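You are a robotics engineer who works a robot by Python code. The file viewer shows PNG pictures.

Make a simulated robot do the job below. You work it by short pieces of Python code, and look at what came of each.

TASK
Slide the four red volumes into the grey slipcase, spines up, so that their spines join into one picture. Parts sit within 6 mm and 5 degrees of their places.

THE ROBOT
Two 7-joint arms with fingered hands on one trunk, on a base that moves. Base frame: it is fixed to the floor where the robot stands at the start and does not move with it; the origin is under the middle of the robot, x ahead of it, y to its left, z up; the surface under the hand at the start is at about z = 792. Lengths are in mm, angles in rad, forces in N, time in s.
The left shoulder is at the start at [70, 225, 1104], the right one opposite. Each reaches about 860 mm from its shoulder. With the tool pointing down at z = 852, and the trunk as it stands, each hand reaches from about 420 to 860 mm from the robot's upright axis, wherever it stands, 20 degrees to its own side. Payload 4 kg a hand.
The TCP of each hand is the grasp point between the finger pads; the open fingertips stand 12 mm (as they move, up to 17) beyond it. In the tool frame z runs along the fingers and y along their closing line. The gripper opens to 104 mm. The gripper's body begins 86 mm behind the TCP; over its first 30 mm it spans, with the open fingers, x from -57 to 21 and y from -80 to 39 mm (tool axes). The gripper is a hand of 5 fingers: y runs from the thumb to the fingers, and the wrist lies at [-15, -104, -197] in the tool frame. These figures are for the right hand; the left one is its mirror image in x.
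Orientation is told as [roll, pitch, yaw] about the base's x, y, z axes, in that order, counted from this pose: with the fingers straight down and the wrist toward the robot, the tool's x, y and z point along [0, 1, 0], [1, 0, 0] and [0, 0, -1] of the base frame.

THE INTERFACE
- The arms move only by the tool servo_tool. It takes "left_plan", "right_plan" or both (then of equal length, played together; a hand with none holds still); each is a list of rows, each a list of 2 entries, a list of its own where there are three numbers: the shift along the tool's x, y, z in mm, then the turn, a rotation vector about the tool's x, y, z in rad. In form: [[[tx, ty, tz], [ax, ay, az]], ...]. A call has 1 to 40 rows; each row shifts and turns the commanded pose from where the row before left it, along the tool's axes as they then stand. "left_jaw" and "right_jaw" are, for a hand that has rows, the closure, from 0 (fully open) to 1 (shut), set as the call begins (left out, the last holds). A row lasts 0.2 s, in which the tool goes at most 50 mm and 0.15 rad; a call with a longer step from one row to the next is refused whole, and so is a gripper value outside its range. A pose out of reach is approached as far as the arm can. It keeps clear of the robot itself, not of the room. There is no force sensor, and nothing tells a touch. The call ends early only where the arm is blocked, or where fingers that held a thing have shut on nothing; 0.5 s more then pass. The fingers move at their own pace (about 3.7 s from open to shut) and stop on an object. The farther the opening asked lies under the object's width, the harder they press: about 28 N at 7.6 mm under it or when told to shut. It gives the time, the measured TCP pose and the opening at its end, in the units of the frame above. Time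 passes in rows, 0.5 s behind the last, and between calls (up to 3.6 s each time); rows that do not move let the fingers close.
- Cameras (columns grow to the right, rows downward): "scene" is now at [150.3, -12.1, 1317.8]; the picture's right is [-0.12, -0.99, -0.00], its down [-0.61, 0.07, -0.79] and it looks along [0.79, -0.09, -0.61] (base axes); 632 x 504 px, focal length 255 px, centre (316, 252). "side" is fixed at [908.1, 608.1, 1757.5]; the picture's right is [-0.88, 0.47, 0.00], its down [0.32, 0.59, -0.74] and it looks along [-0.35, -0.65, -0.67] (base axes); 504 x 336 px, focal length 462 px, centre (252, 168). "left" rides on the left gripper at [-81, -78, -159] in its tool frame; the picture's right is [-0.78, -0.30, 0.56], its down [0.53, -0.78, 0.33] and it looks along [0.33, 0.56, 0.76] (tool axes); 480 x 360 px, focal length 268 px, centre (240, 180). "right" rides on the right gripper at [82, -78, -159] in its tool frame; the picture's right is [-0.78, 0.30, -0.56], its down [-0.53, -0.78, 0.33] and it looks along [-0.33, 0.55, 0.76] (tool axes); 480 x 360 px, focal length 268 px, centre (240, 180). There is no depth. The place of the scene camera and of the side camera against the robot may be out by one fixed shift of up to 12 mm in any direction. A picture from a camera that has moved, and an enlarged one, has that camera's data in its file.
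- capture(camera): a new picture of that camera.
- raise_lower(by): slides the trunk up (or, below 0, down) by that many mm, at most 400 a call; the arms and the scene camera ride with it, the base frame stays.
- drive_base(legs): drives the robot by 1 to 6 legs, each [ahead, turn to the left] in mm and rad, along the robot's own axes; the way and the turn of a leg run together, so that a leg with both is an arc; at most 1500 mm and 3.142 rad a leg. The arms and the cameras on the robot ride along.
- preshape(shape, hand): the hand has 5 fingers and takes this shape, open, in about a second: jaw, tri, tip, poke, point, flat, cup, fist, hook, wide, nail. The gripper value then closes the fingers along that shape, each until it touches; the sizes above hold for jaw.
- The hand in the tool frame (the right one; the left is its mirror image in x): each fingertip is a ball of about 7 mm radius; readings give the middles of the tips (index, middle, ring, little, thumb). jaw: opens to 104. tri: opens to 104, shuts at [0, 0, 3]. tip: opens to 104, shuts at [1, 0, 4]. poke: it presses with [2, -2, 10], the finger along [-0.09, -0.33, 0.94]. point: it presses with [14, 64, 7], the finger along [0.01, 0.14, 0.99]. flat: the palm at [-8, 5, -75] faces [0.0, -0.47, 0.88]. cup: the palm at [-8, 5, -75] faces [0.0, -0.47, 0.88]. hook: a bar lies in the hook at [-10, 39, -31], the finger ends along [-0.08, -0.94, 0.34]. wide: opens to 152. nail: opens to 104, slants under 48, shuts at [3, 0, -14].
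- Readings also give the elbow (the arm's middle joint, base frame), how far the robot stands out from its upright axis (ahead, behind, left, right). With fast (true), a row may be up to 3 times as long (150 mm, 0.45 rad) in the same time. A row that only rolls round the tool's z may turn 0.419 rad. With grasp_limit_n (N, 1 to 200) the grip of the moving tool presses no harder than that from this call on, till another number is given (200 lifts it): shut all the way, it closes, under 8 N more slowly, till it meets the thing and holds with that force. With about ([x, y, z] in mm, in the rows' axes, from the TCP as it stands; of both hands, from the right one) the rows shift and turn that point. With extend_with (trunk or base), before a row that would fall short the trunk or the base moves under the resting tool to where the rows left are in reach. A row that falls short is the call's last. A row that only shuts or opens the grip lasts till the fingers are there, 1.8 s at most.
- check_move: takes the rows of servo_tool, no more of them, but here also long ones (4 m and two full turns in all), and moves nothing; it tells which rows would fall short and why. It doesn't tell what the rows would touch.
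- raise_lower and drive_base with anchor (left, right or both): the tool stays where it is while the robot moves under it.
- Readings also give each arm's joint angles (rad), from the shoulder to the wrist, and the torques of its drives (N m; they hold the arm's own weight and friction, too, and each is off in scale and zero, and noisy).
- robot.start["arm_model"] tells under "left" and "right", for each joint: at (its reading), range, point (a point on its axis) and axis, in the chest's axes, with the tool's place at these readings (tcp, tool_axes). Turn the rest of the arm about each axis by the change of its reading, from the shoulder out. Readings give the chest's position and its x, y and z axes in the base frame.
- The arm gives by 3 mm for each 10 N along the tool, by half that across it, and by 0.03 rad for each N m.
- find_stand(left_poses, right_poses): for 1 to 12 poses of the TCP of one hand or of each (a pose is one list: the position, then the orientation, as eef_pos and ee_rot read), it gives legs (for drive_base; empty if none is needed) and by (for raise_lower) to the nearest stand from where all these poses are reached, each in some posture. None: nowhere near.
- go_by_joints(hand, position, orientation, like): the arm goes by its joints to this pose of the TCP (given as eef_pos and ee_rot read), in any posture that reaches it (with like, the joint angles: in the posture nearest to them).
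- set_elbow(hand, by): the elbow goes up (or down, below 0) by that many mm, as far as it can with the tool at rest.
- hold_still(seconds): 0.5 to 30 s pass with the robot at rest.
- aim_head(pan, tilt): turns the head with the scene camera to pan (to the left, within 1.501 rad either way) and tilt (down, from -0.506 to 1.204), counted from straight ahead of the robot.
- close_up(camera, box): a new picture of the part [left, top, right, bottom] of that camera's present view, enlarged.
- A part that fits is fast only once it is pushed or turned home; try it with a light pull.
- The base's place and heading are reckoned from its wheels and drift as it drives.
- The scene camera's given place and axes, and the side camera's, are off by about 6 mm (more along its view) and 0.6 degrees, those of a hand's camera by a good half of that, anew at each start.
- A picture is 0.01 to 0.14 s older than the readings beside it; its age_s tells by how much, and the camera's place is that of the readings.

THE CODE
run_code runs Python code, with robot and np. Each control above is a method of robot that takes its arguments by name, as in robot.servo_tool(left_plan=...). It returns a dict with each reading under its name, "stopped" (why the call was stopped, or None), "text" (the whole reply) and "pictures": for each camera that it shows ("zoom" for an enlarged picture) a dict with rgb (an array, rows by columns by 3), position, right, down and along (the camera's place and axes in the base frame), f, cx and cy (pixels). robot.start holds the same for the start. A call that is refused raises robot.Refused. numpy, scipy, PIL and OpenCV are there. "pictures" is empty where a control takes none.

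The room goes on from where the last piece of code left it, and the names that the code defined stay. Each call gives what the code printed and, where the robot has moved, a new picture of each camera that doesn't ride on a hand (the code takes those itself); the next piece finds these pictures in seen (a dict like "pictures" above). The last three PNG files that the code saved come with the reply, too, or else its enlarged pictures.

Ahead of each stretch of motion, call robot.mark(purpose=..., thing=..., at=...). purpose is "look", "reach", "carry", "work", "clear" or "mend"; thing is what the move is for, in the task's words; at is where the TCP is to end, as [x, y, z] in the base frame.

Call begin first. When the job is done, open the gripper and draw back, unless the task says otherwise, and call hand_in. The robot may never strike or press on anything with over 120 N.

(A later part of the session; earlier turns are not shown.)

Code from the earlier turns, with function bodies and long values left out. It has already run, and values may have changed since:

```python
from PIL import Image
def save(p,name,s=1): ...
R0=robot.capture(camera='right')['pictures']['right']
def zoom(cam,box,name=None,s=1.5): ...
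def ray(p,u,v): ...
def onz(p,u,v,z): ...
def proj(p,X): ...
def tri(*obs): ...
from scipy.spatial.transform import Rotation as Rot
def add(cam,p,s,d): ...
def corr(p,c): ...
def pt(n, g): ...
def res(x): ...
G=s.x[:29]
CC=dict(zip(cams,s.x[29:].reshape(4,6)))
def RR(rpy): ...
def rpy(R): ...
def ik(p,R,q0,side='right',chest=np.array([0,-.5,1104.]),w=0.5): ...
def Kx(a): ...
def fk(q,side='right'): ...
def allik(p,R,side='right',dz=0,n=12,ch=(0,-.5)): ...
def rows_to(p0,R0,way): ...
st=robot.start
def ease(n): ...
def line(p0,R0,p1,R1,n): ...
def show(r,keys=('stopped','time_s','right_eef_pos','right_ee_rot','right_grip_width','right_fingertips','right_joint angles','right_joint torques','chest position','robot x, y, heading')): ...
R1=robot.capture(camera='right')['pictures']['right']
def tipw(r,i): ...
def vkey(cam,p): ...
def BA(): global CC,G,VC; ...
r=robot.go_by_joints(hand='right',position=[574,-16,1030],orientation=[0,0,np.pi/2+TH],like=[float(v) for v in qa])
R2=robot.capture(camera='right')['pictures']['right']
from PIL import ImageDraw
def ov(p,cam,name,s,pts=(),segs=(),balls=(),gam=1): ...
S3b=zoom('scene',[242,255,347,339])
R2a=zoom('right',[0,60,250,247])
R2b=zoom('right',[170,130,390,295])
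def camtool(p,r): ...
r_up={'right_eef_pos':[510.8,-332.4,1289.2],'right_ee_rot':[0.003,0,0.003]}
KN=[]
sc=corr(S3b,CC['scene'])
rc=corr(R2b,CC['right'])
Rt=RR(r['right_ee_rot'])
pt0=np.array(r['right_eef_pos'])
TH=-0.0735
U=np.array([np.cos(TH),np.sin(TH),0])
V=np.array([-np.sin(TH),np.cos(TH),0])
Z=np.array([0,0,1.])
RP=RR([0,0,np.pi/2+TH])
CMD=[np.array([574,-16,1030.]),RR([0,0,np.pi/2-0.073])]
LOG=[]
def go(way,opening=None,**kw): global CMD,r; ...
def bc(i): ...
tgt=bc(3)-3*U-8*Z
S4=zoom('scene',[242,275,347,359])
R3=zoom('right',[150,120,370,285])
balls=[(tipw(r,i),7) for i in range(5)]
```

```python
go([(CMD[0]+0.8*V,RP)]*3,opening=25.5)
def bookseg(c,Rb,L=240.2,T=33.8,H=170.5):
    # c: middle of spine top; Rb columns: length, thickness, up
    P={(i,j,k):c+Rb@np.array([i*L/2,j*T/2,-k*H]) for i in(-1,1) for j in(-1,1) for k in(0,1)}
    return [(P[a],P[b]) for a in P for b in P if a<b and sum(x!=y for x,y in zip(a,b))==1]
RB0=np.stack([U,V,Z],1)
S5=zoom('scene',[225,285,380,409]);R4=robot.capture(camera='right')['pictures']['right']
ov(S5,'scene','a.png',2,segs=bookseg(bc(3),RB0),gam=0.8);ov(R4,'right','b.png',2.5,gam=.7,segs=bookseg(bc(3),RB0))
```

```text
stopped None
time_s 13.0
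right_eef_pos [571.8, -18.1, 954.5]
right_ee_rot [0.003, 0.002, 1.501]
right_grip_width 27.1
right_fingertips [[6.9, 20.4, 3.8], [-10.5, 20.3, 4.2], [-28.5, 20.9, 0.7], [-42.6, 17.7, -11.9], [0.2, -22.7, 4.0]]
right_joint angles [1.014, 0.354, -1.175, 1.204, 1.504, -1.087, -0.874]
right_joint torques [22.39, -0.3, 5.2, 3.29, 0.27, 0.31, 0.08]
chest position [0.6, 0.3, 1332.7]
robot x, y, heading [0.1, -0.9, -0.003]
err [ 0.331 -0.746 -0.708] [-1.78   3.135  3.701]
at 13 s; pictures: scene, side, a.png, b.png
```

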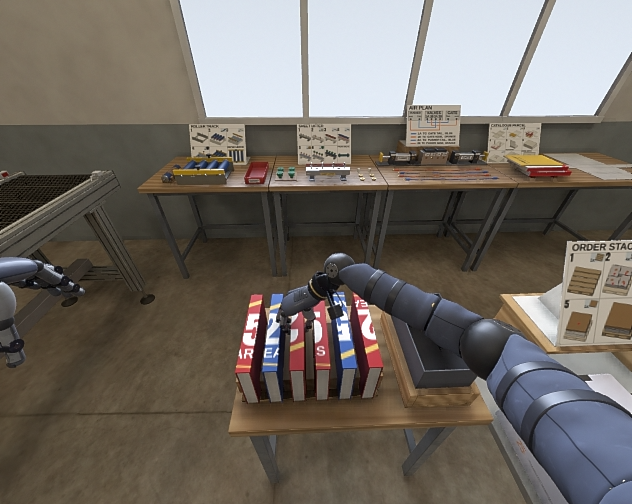

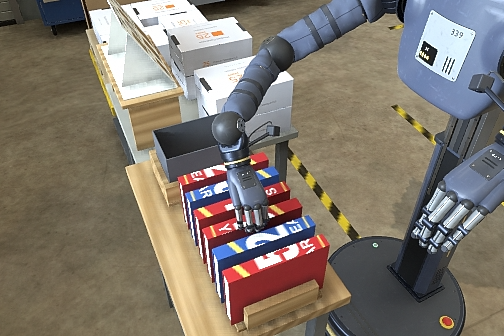

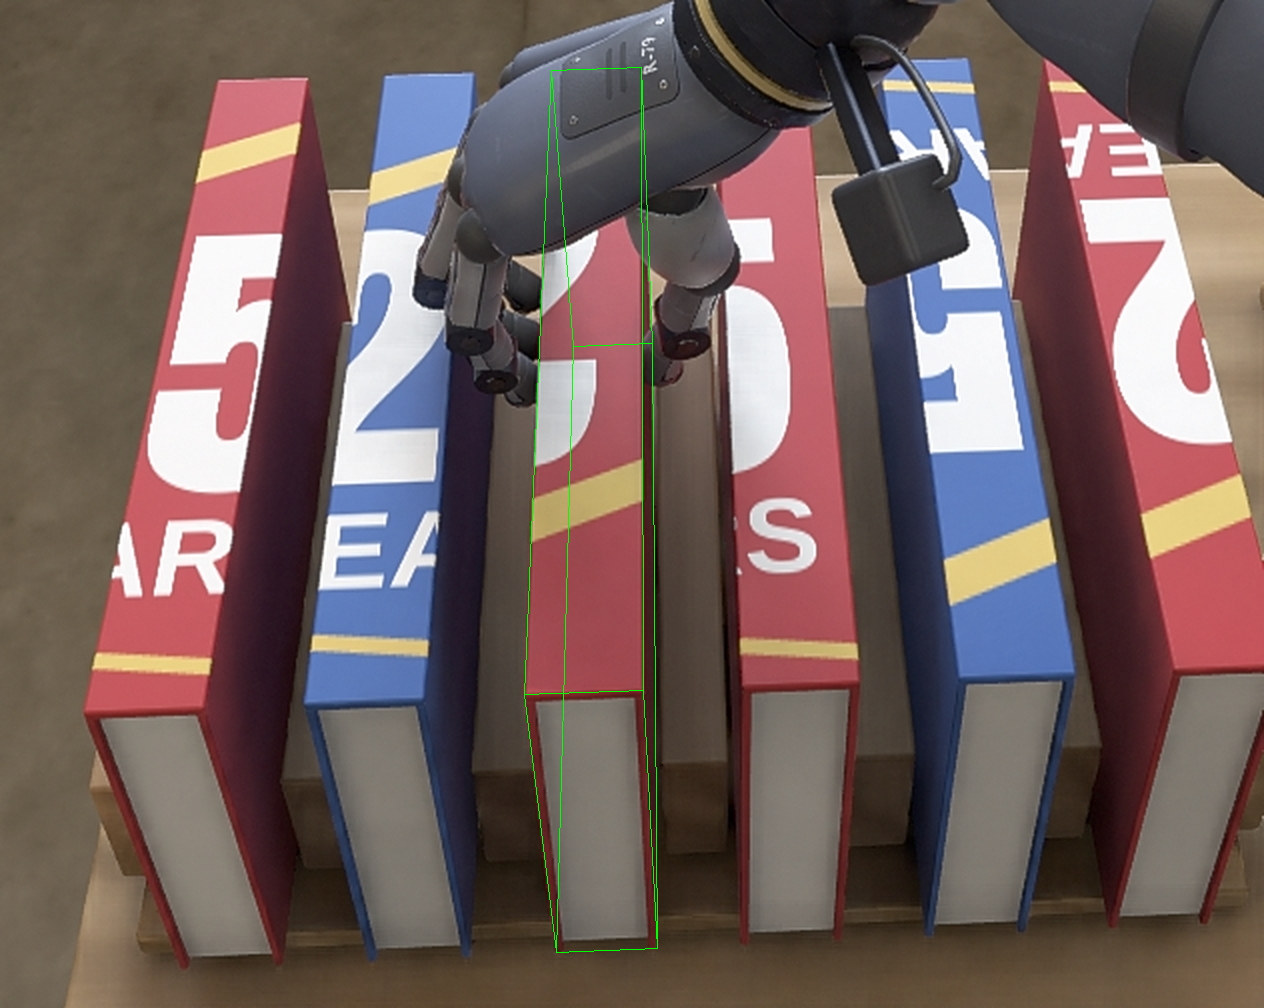

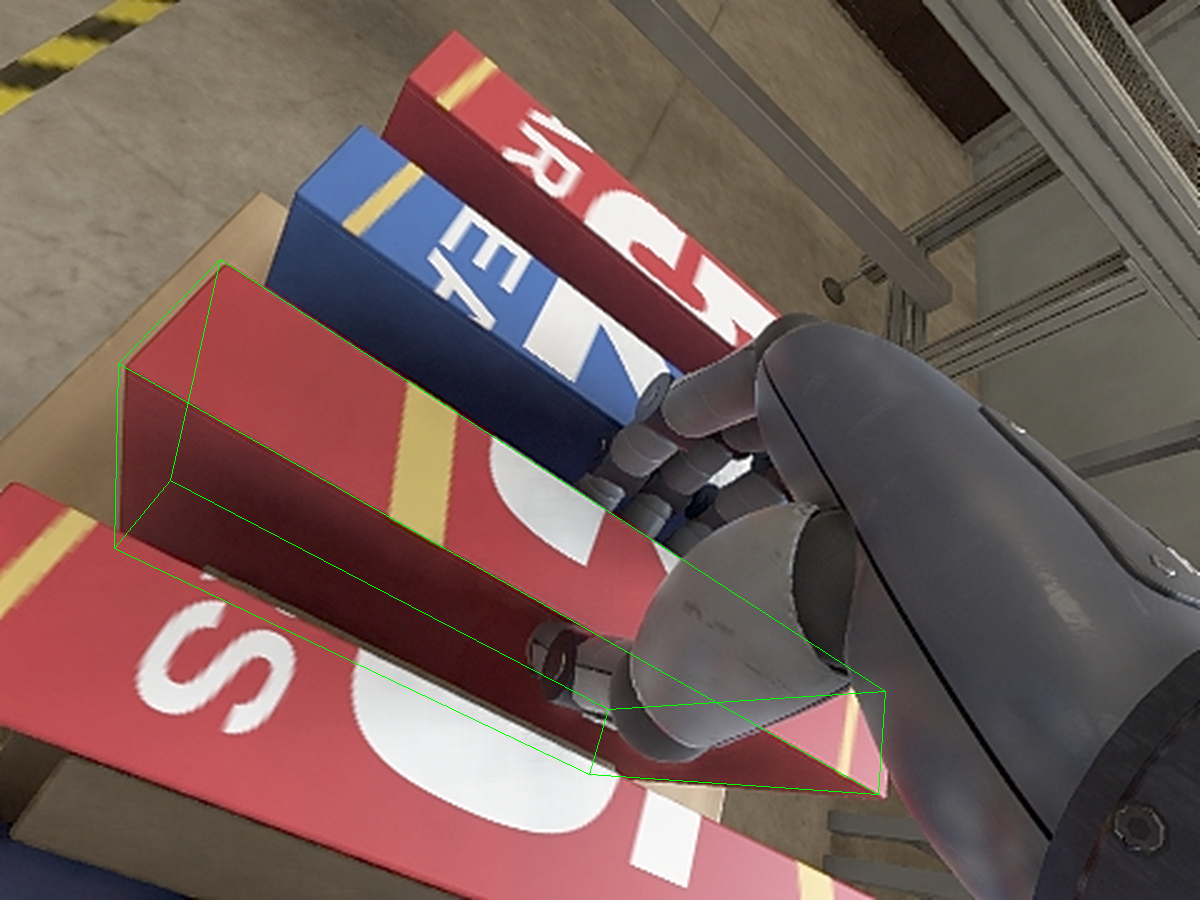

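```python
robot.mark(purpose='carry',thing='red volume with the Y into the grey slipcase',at=[553,-343,961])
go(line(*CMD,CMD[0]+40*Z,RP,5))
S5=zoom('scene',[225,275,380,399]);R5=robot.capture(camera='right')['pictures']['right']
ov(S5,'scene','a.png',2,segs=bookseg(bc(3)+40*Z,RB0),gam=0.8);ov(R5,'right','b.png',2.5,gam=.7,segs=bookseg(bc(3)+40*Z,RB0))
```

```text
stopped stopped in row 5 (right hand): the held thing left the tool; the commanded pose is now the measured one
time_s 14.4
right_eef_pos [572.4, -18.1, 995.2]
right_ee_rot [0.003, 0.001, 1.499]
right_grip_width 22.9
right_fingertips [[6.1, 19.5, 4.1], [-11.9, 20.4, 4.6], [-27.2, 20.4, -0.1], [-43.1, 22.1, -11.5], [0.3, -20.3, 2.8]]
right_joint angles [1.063, 0.375, -1.154, 1.272, 1.506, -1.145, -0.799]
right_joint torques [23.14, 0.02, 5.31, 3.86, 0.36, 0.27, -0.02]
chest position [0.5, 0.3, 1332.6]
robot x, y, heading [0.1, -0.9, -0.003]
err [ 0.931 -0.746 -0.008] [-0.78   3.065  1.702]
at 14 s; pictures: scene, side, a.png, b.png
```

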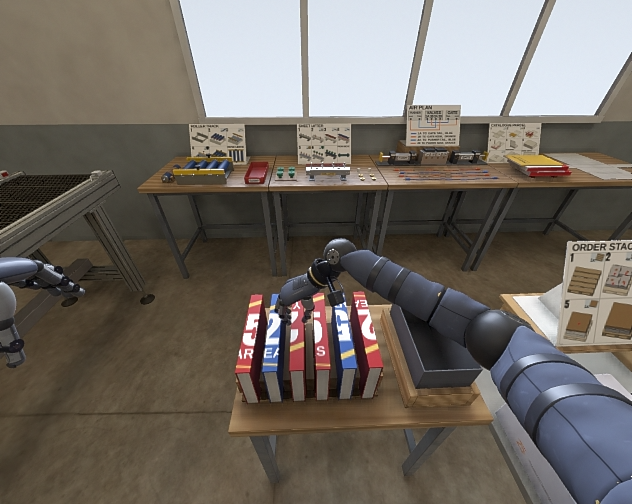

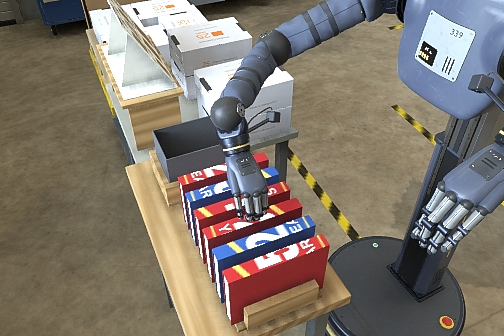

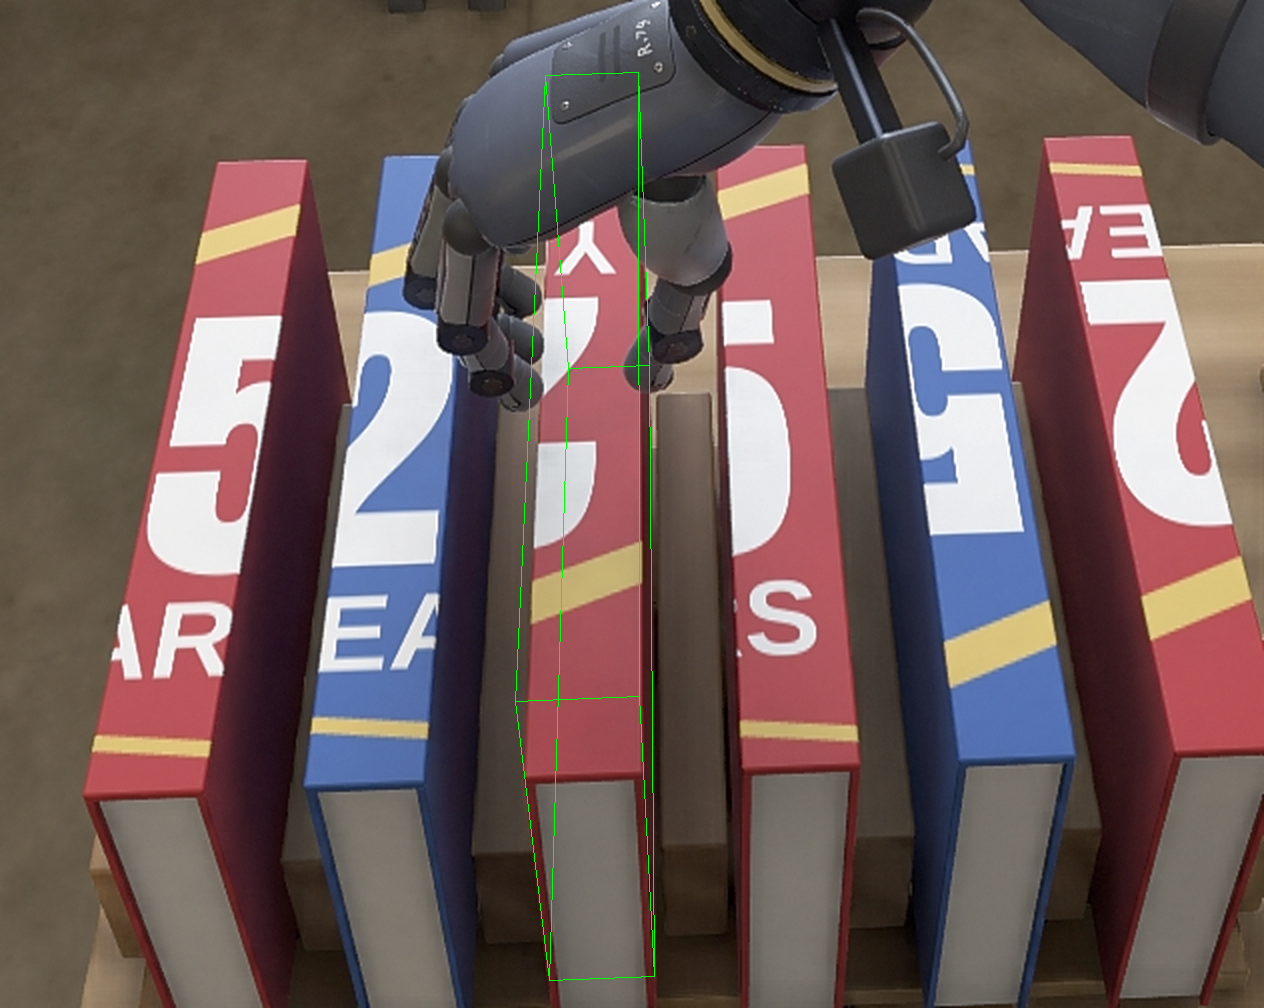

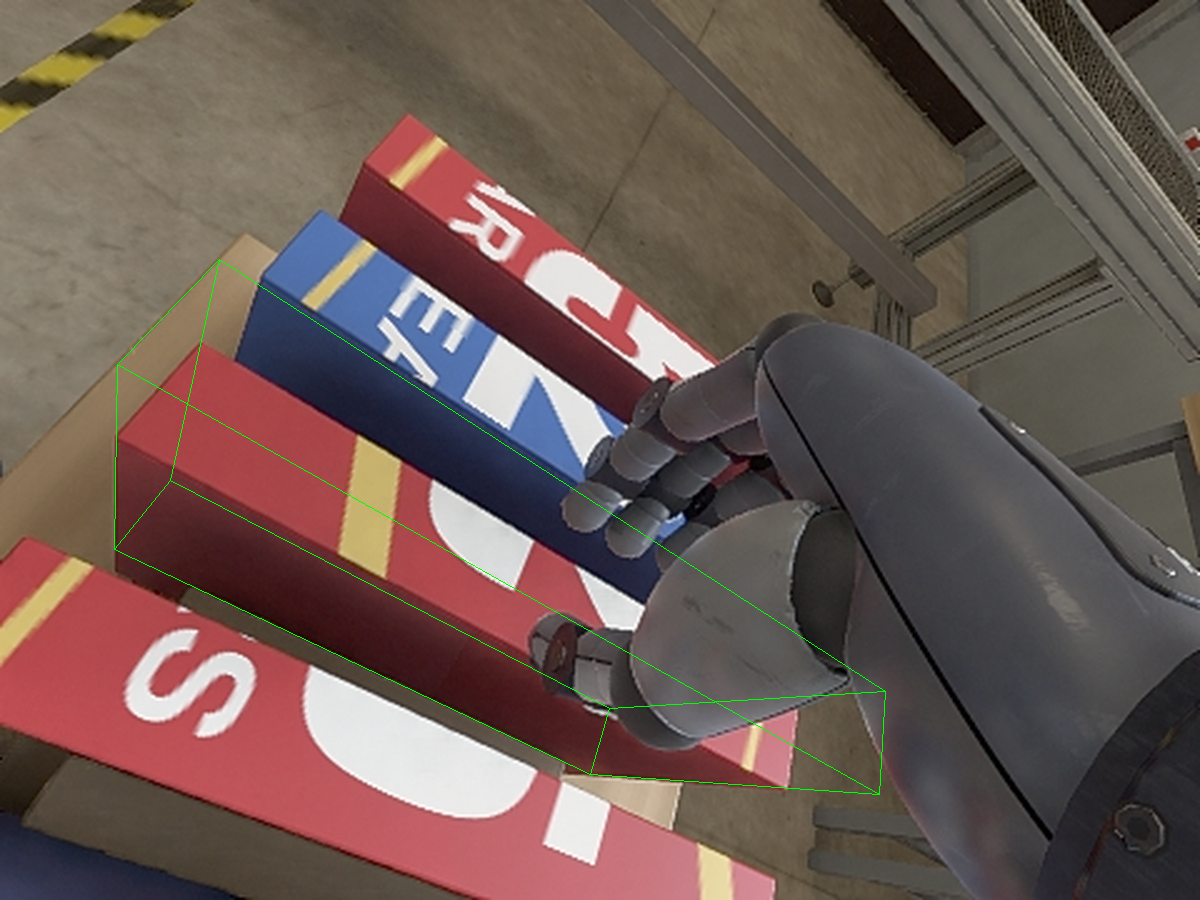

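```python
CMD=[np.array(r['right_eef_pos']),RR([0.002,0.001,1.498])]
PIT=np.radians(6)
RG=Rot.from_rotvec(-PIT*V).as_matrix()@RP
tgt=bc(3)-3*U-9*Z
robot.mark(purpose='mend',thing='red volume with the Y, grip again',at=[float(v) for v in tgt])
way=line(*CMD,tgt+32*Z,RG,4)+line(tgt+32*Z,RG,tgt,RG,4)
go(way,opening=39.5)
for i in range(5): 
    X=tipw(r,i)-bc(3);print(i,round(X@U,1),round(X@V,1),round(X[2],1))
```

```text
stopped None
time_s 16.5
right_eef_pos [571.0, -16.6, 960.5]
right_ee_rot [-0.113, -0.011, 1.497]
right_grip_width 36.4
right_fingertips [[5.5, 25.7, 4.7], [-11.3, 25.9, 3.9], [-26.8, 28.9, 0.2], [-42.2, 28.7, -12.1], [0.4, -26.4, 3.4]]
right_joint angles [0.984, 0.4, -1.175, 1.328, 1.398, -1.009, -0.824]
right_joint torques [16.16, 0.62, 3.35, 2.56, -0.15, -0.04, -0.14]
chest position [-0.1, -1.5, 1332.9]
robot x, y, heading [0.1, -0.9, -0.003]
err [-0.41   1.552  6.292] [10.361 -9.067 -0.342]
0 -8.5 27.3 -7.7
1 8.2 27.4 -5.0
2 23.1 30.4 0.4
3 37.1 30.0 14.4
4 -3.5 -24.8 -6.4
at 16 s; pictures: scene, side
```

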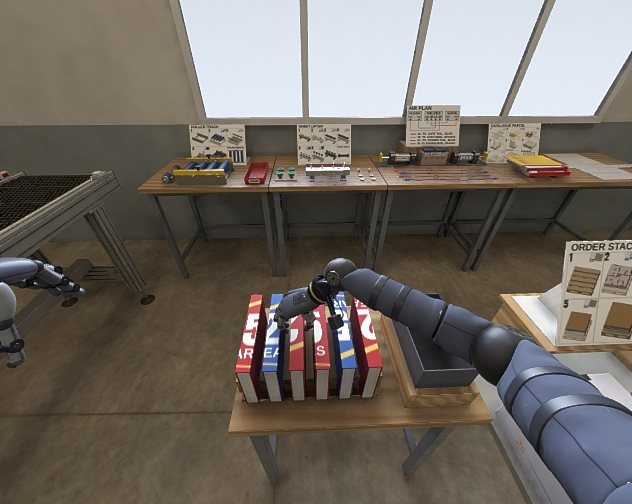

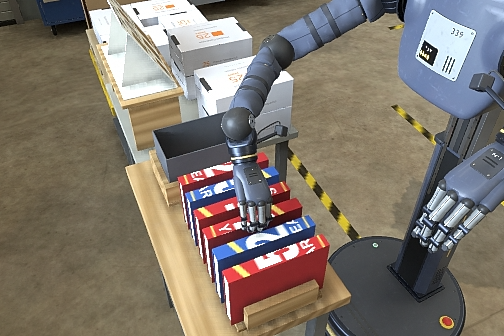

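```python
S4=zoom('scene',[242,275,347,359]);R3=zoom('right',[150,120,370,285]);D4=zoom('side',[205,170,295,230])
balls=[(tipw(r,i),7) for i in range(5)]
sg=[(pt('b3NL',G),pt('b3FL',G)),(pt('b3NR',G),pt('b3FR',G)),(pt('b2NR',G),pt('b2FR',G)),(pt('b4NL',G),pt('b4FL',G))]
ov(S4,'scene','a.png',2,balls=balls,gam=0.7,segs=sg);ov(R3,'right','b.png',2.5,gam=.7,segs=sg);ov(D4,'side','c.png',2.5,gam=1,segs=sg)
```

```text
at 16 s; pictures: a.png, b.png, c.png
```

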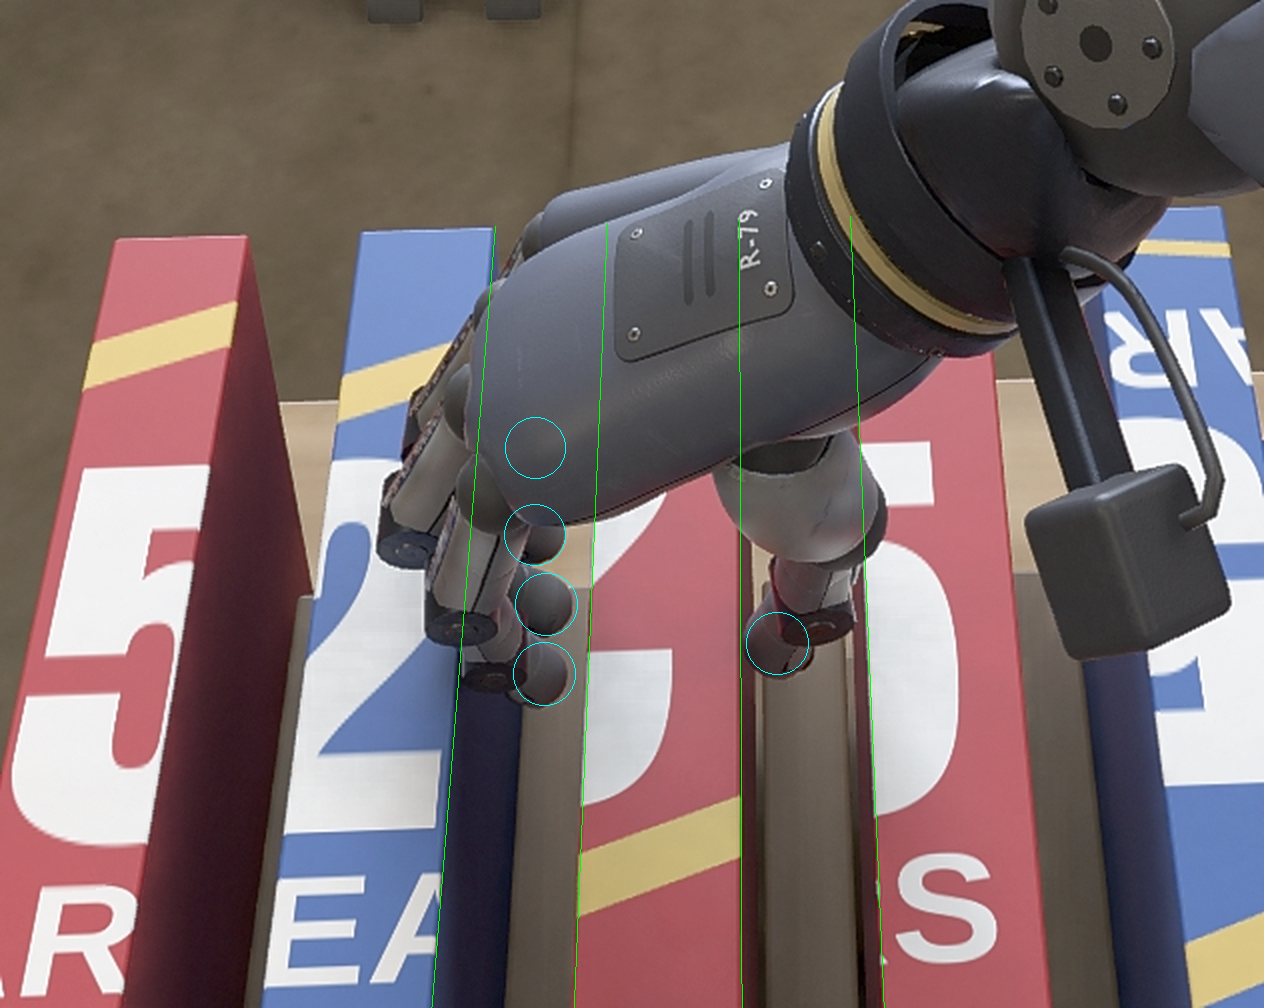

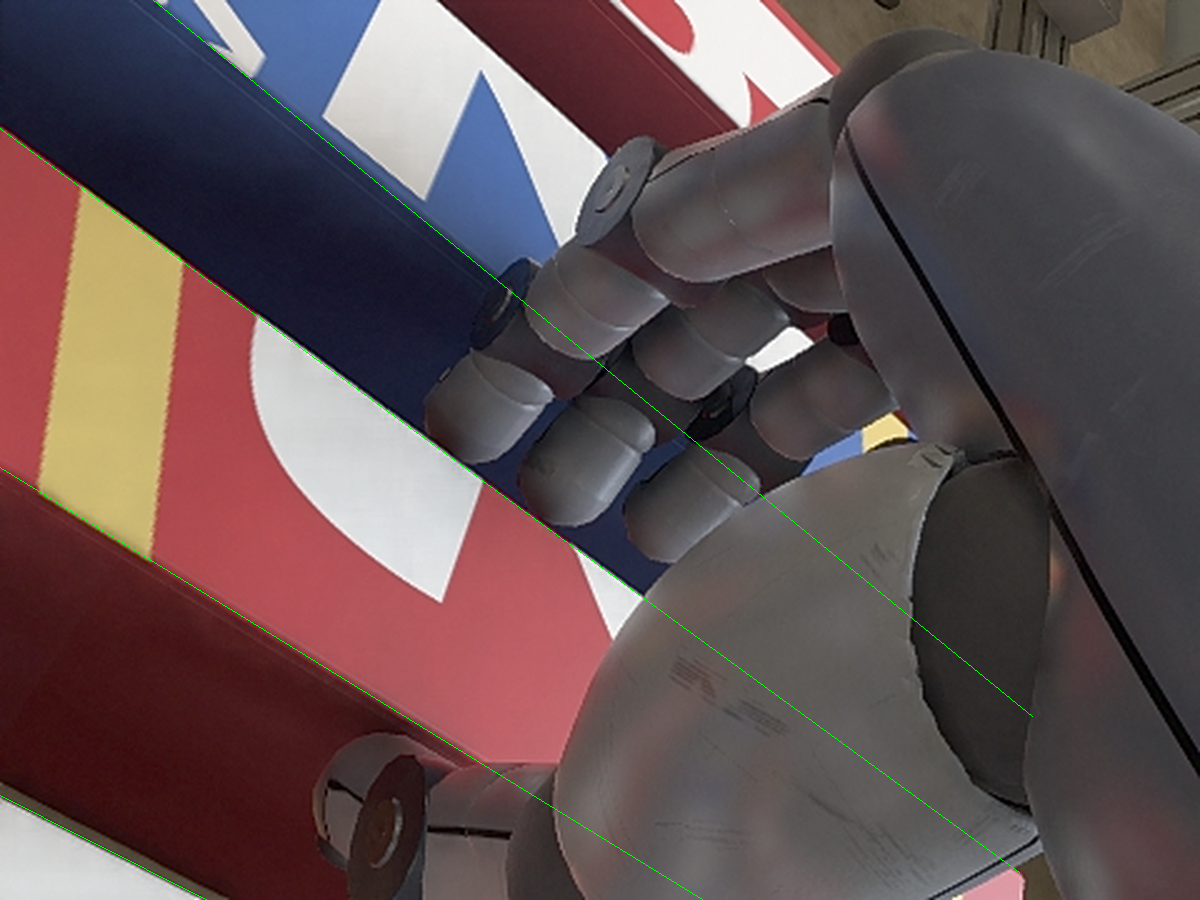

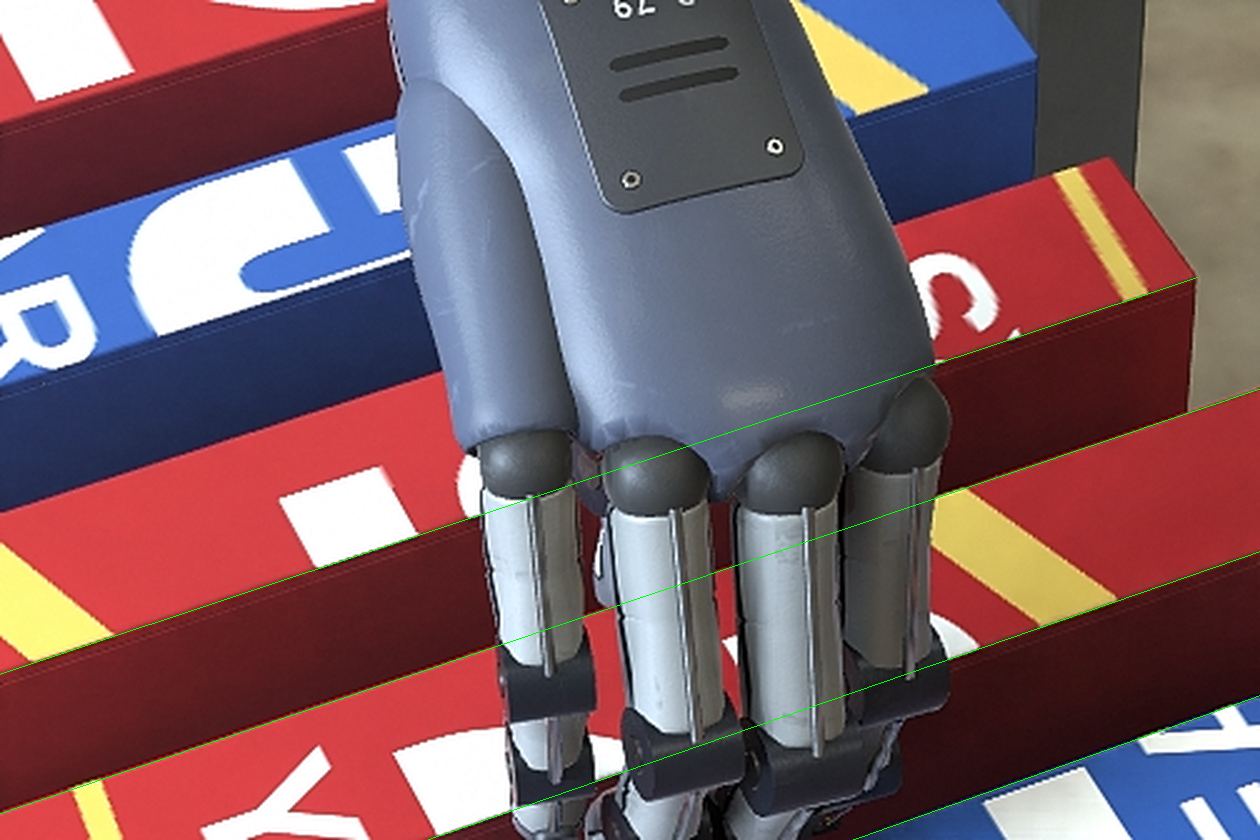

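```python
tgt=bc(3)-3*U-9.5*Z-3*V
way=[(tgt+7*Z+1.5*V,RG),(tgt+6.5*Z,RG),(tgt+3.5*Z,RG),(tgt+1*Z,RG),(tgt,RG)]
go(way)
def tips(c):
    for i in range(5): 
        X=tipw(r,i)-c;print(i,round(X@U,1),round(X@V,1),round(X[2],1))
tips(bc(3))
S4=zoom('scene',[242,275,347,359]);R3=zoom('right',[150,120,370,285])
ov(S4,'scene','a.png',2,gam=0.7,segs=sg);ov(R3,'right','b.png',2.5,gam=.7,segs=sg)
```

```text
stopped None
time_s 17.7
right_eef_pos [570.1, -21.4, 954.3]
right_ee_rot [-0.105, 0.001, 1.497]
right_grip_width 37.7
right_fingertips [[5.3, 27.5, 3.4], [-11.3, 25.9, 3.9], [-26.8, 28.9, 0.2], [-42.2, 28.7, -12.1], [0.0, -27.7, 3.1]]
right_joint angles [0.979, 0.403, -1.176, 1.323, 1.396, -1.012, -0.831]
right_joint torques [20.79, -0.5, 5.35, 3.93, 0.31, 0.47, -0.13]
chest position [-0.2, -0.3, 1333.3]
robot x, y, heading [0.1, -0.9, -0.003]
err [-1.09  -0.256  0.592] [-1.018 -0.206 -0.296]
0 -9.0 24.2 -12.9
1 7.6 22.6 -11.6
2 22.6 25.6 -6.3
3 36.6 25.4 7.5
4 -3.8 -31.0 -12.0
at 18 s; pictures: scene, side, a.png, b.png
```

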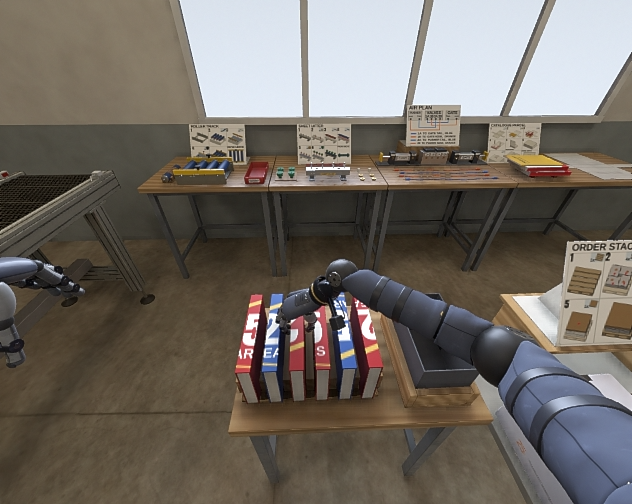

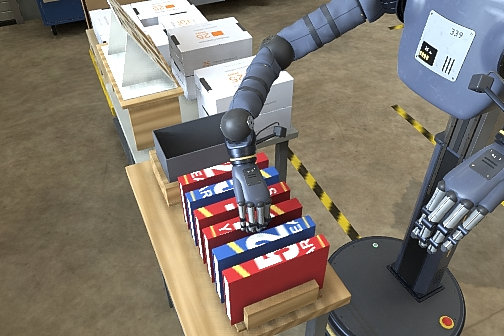

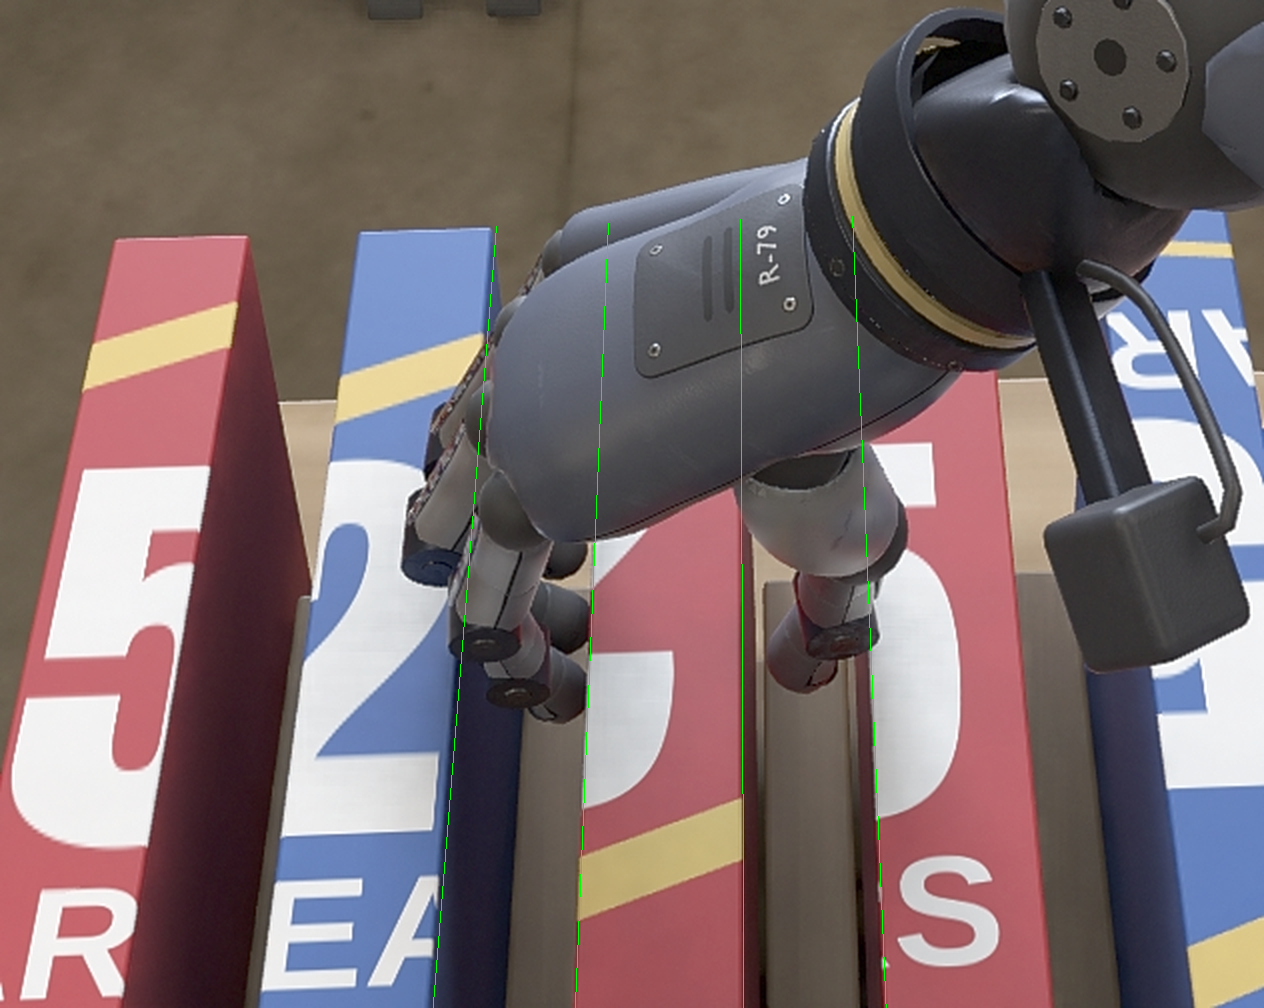

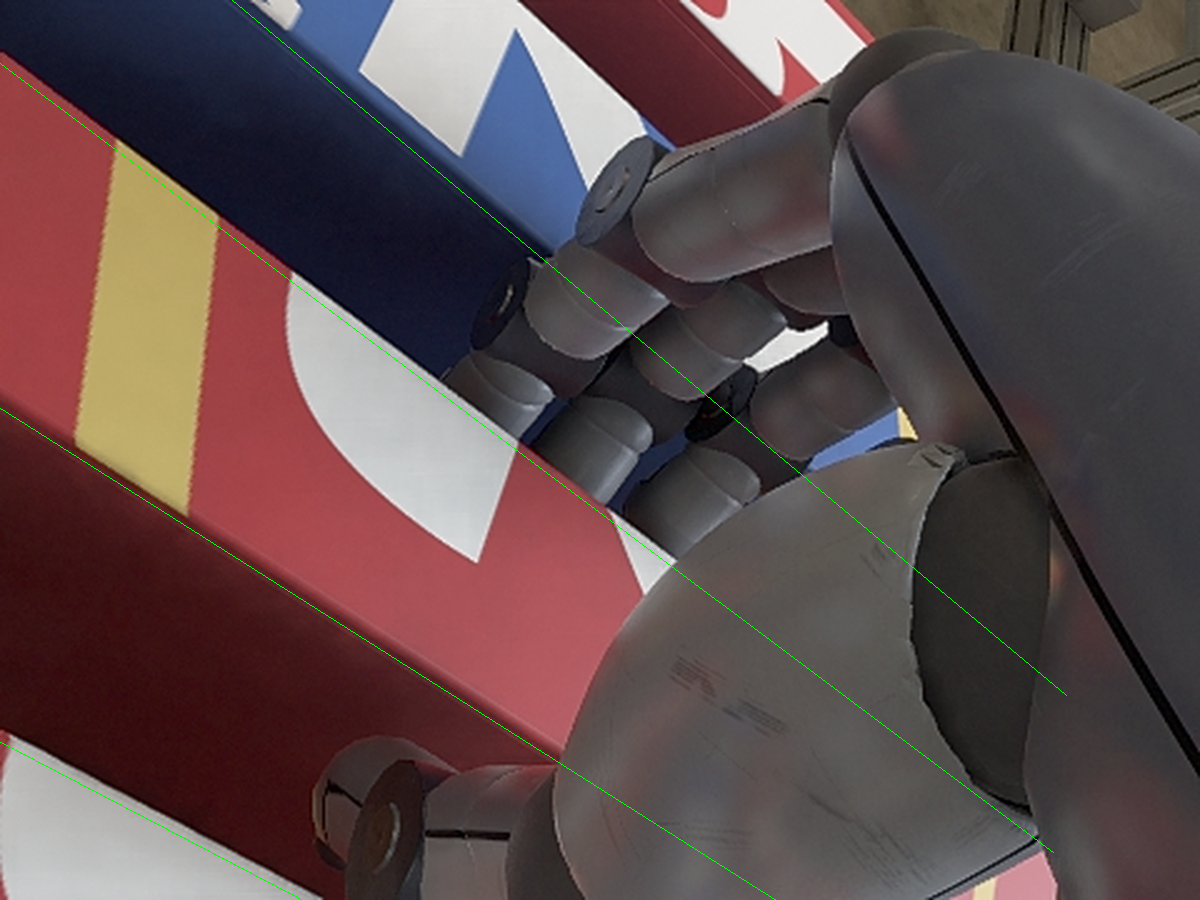

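```python
tgt=bc(3)-2*U-10.5*Z-0.3*V
go([(tgt,RG)]*6,opening=0)
tips(bc(3))
S4=zoom('scene',[242,275,347,359]);R3=zoom('right',[180,160,340,280]);R6=robot.capture(camera='right')['pictures']['right']
ov(S4,'scene','a.png',2,gam=0.7,segs=sg);ov(R3,'right','b.png',2.5,gam=.6,segs=sg)
```

```text
stopped None
time_s 19.0
right_eef_pos [572.1, -19.1, 953.1]
right_ee_rot [-0.107, -0.001, 1.499]
right_grip_width 24.6
right_fingertips [[6.9, 21.1, 3.8], [-10.6, 21.1, 4.2], [-28.9, 21.8, 0.5], [-42.8, 18.0, -11.7], [-0.5, -22.1, 2.3]]
right_joint angles [0.979, 0.396, -1.176, 1.314, 1.396, -1.012, -0.834]
right_joint torques [21.06, -0.28, 5.14, 4.76, 0.3, 0.63, 0.08]
chest position [-0.3, -0.4, 1333.3]
robot x, y, heading [0.1, -0.9, -0.003]
err [-0.285 -0.575  0.392] [ 0.832 -2.347  1.703]
0 -8.7 20.2 -14.6
1 8.7 20.2 -13.1
2 26.5 21.0 -7.5
3 39.0 17.2 6.1
4 -1.5 -23.0 -12.4
at 19 s; pictures: scene, side, a.png, b.png
```

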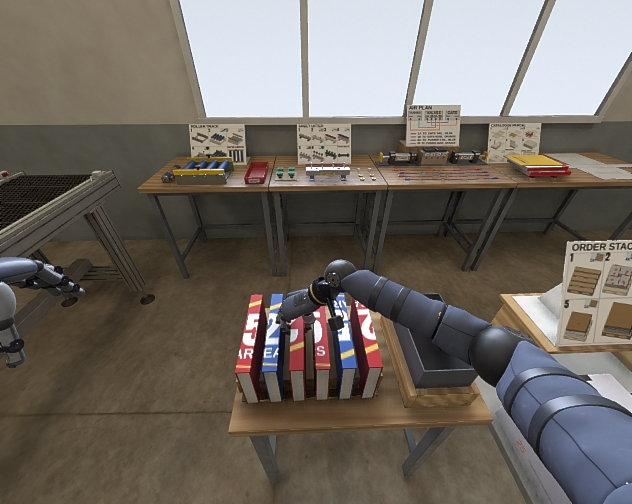

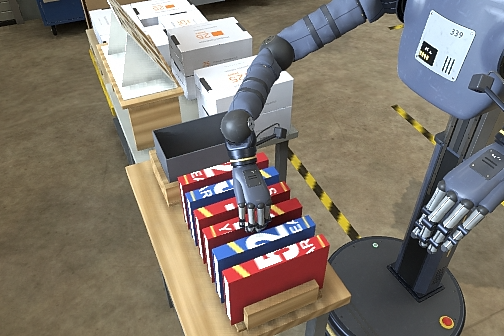

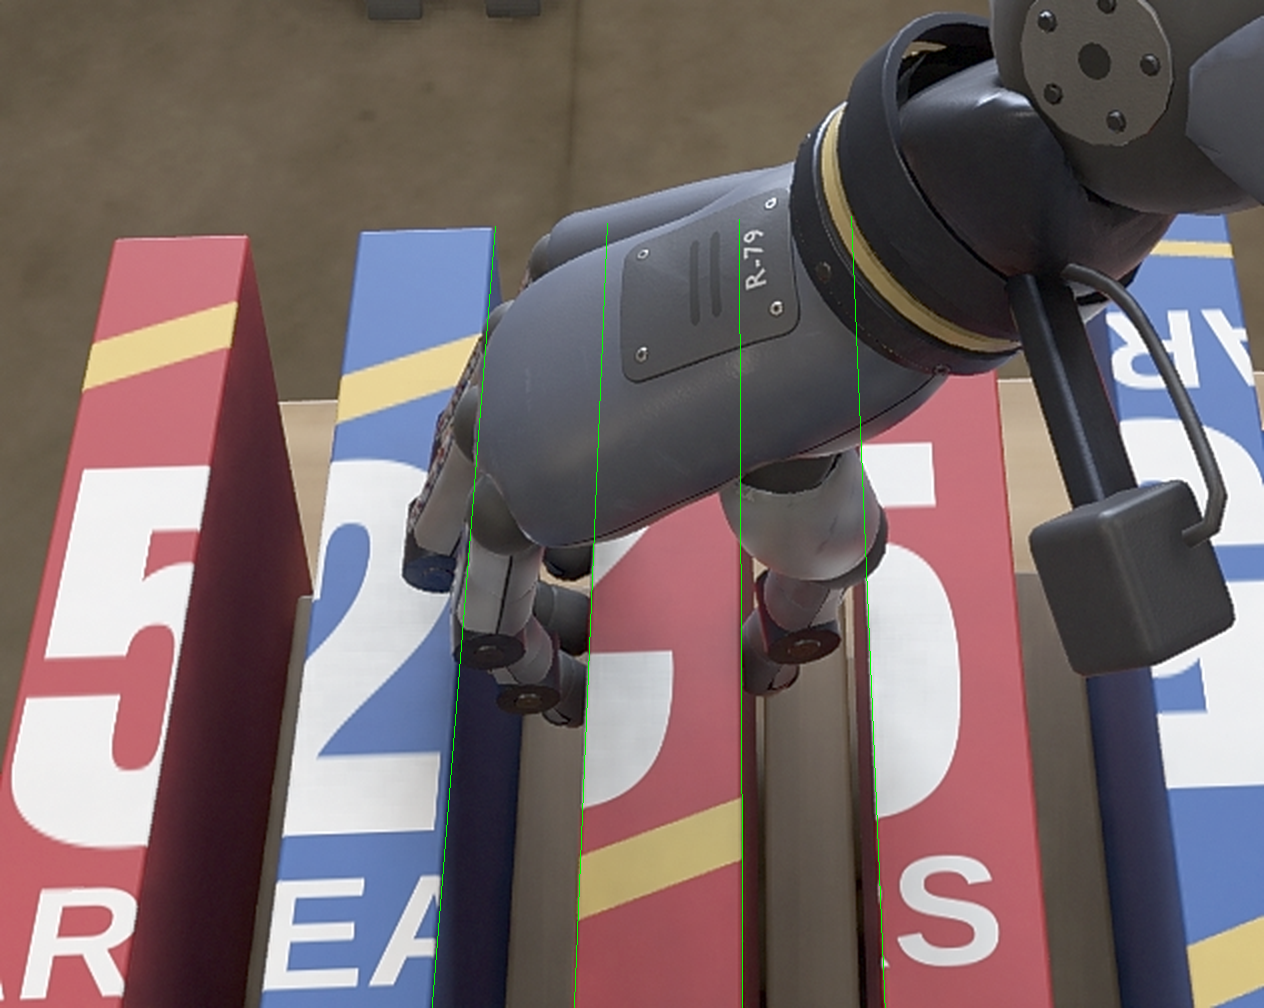

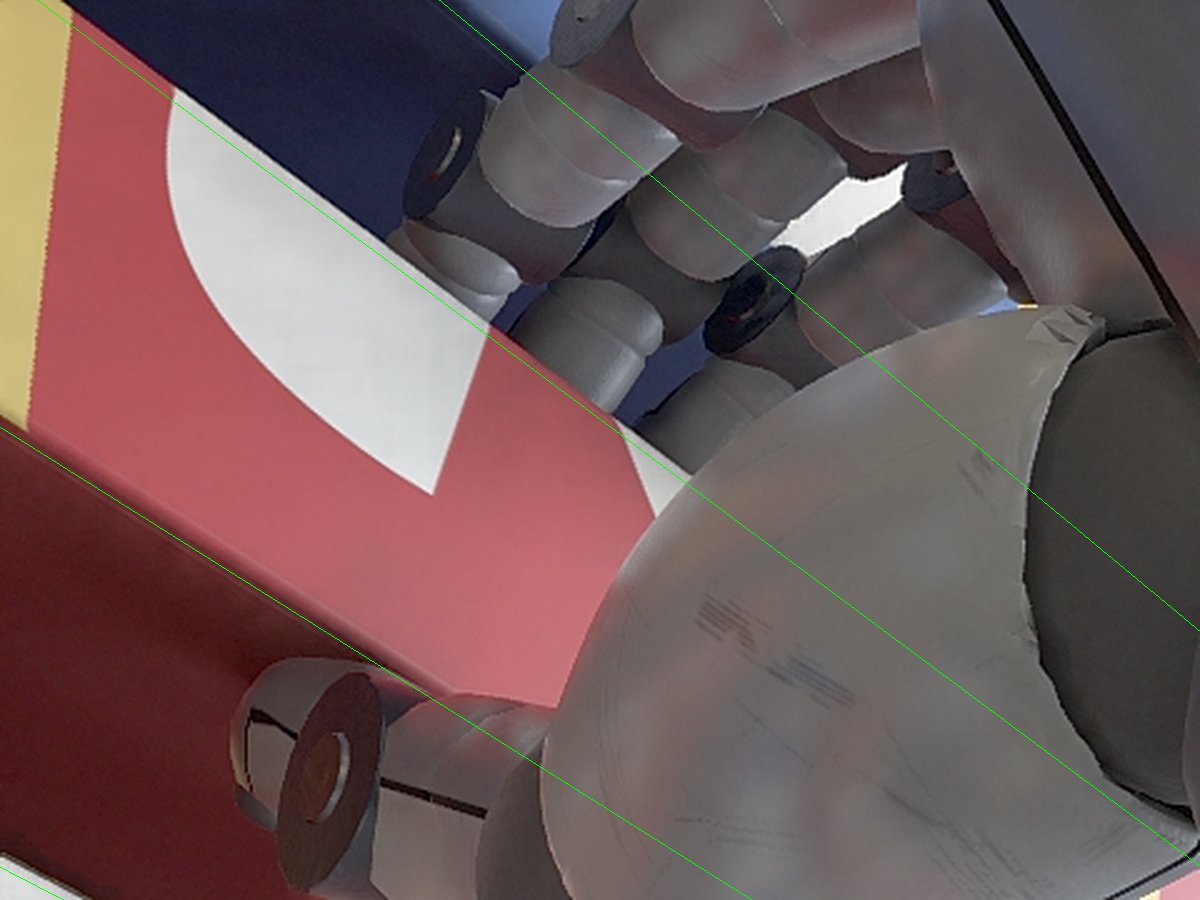

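```python
Sa=zoom('scene',[250,330,355,414]);Ra=R3
robot.mark(purpose='carry',thing='red volume with the Y into the grey slipcase',at=[553,-343,961])
go(line(*CMD,CMD[0]+8*Z,RG,4))
tips(bc(3))
Sb=zoom('scene',[250,330,355,414]);Rb=zoom('right',[180,160,340,280])
ov(Sb,'scene','a.png',2,gam=0.7,segs=bookseg(bc(3),RB0));ov(Rb,'right','b.png',2.5,gam=.6,segs=sg)
```

```text
stopped None
time_s 20.3
right_eef_pos [573.5, -17.9, 955.3]
right_ee_rot [-0.103, 0.005, 1.498]
right_grip_width 24.0
right_fingertips [[6.9, 21.1, 3.8], [-10.6, 21.1, 4.2], [-27.0, 21.3, 0.0], [-42.8, 18.0, -11.7], [0.2, -20.6, 3.3]]
right_joint angles [0.986, 0.394, -1.176, 1.318, 1.395, -1.019, -0.824]
right_joint torques [28.89, -0.81, 8.13, 7.2, 0.72, 1.14, 0.1]
chest position [2.0, -1.5, 1333.8]
robot x, y, heading [0.1, -0.9, -0.003]
err [ 1.115  0.625 -5.408] [-4.861  2.081  0.699]
0 -7.4 21.5 -12.5
1 10.0 21.5 -11.1
2 25.9 21.7 -5.2
3 40.4 18.5 8.0
4 -0.8 -20.2 -11.1
at 20 s; pictures: scene, side, a.png, b.png
```

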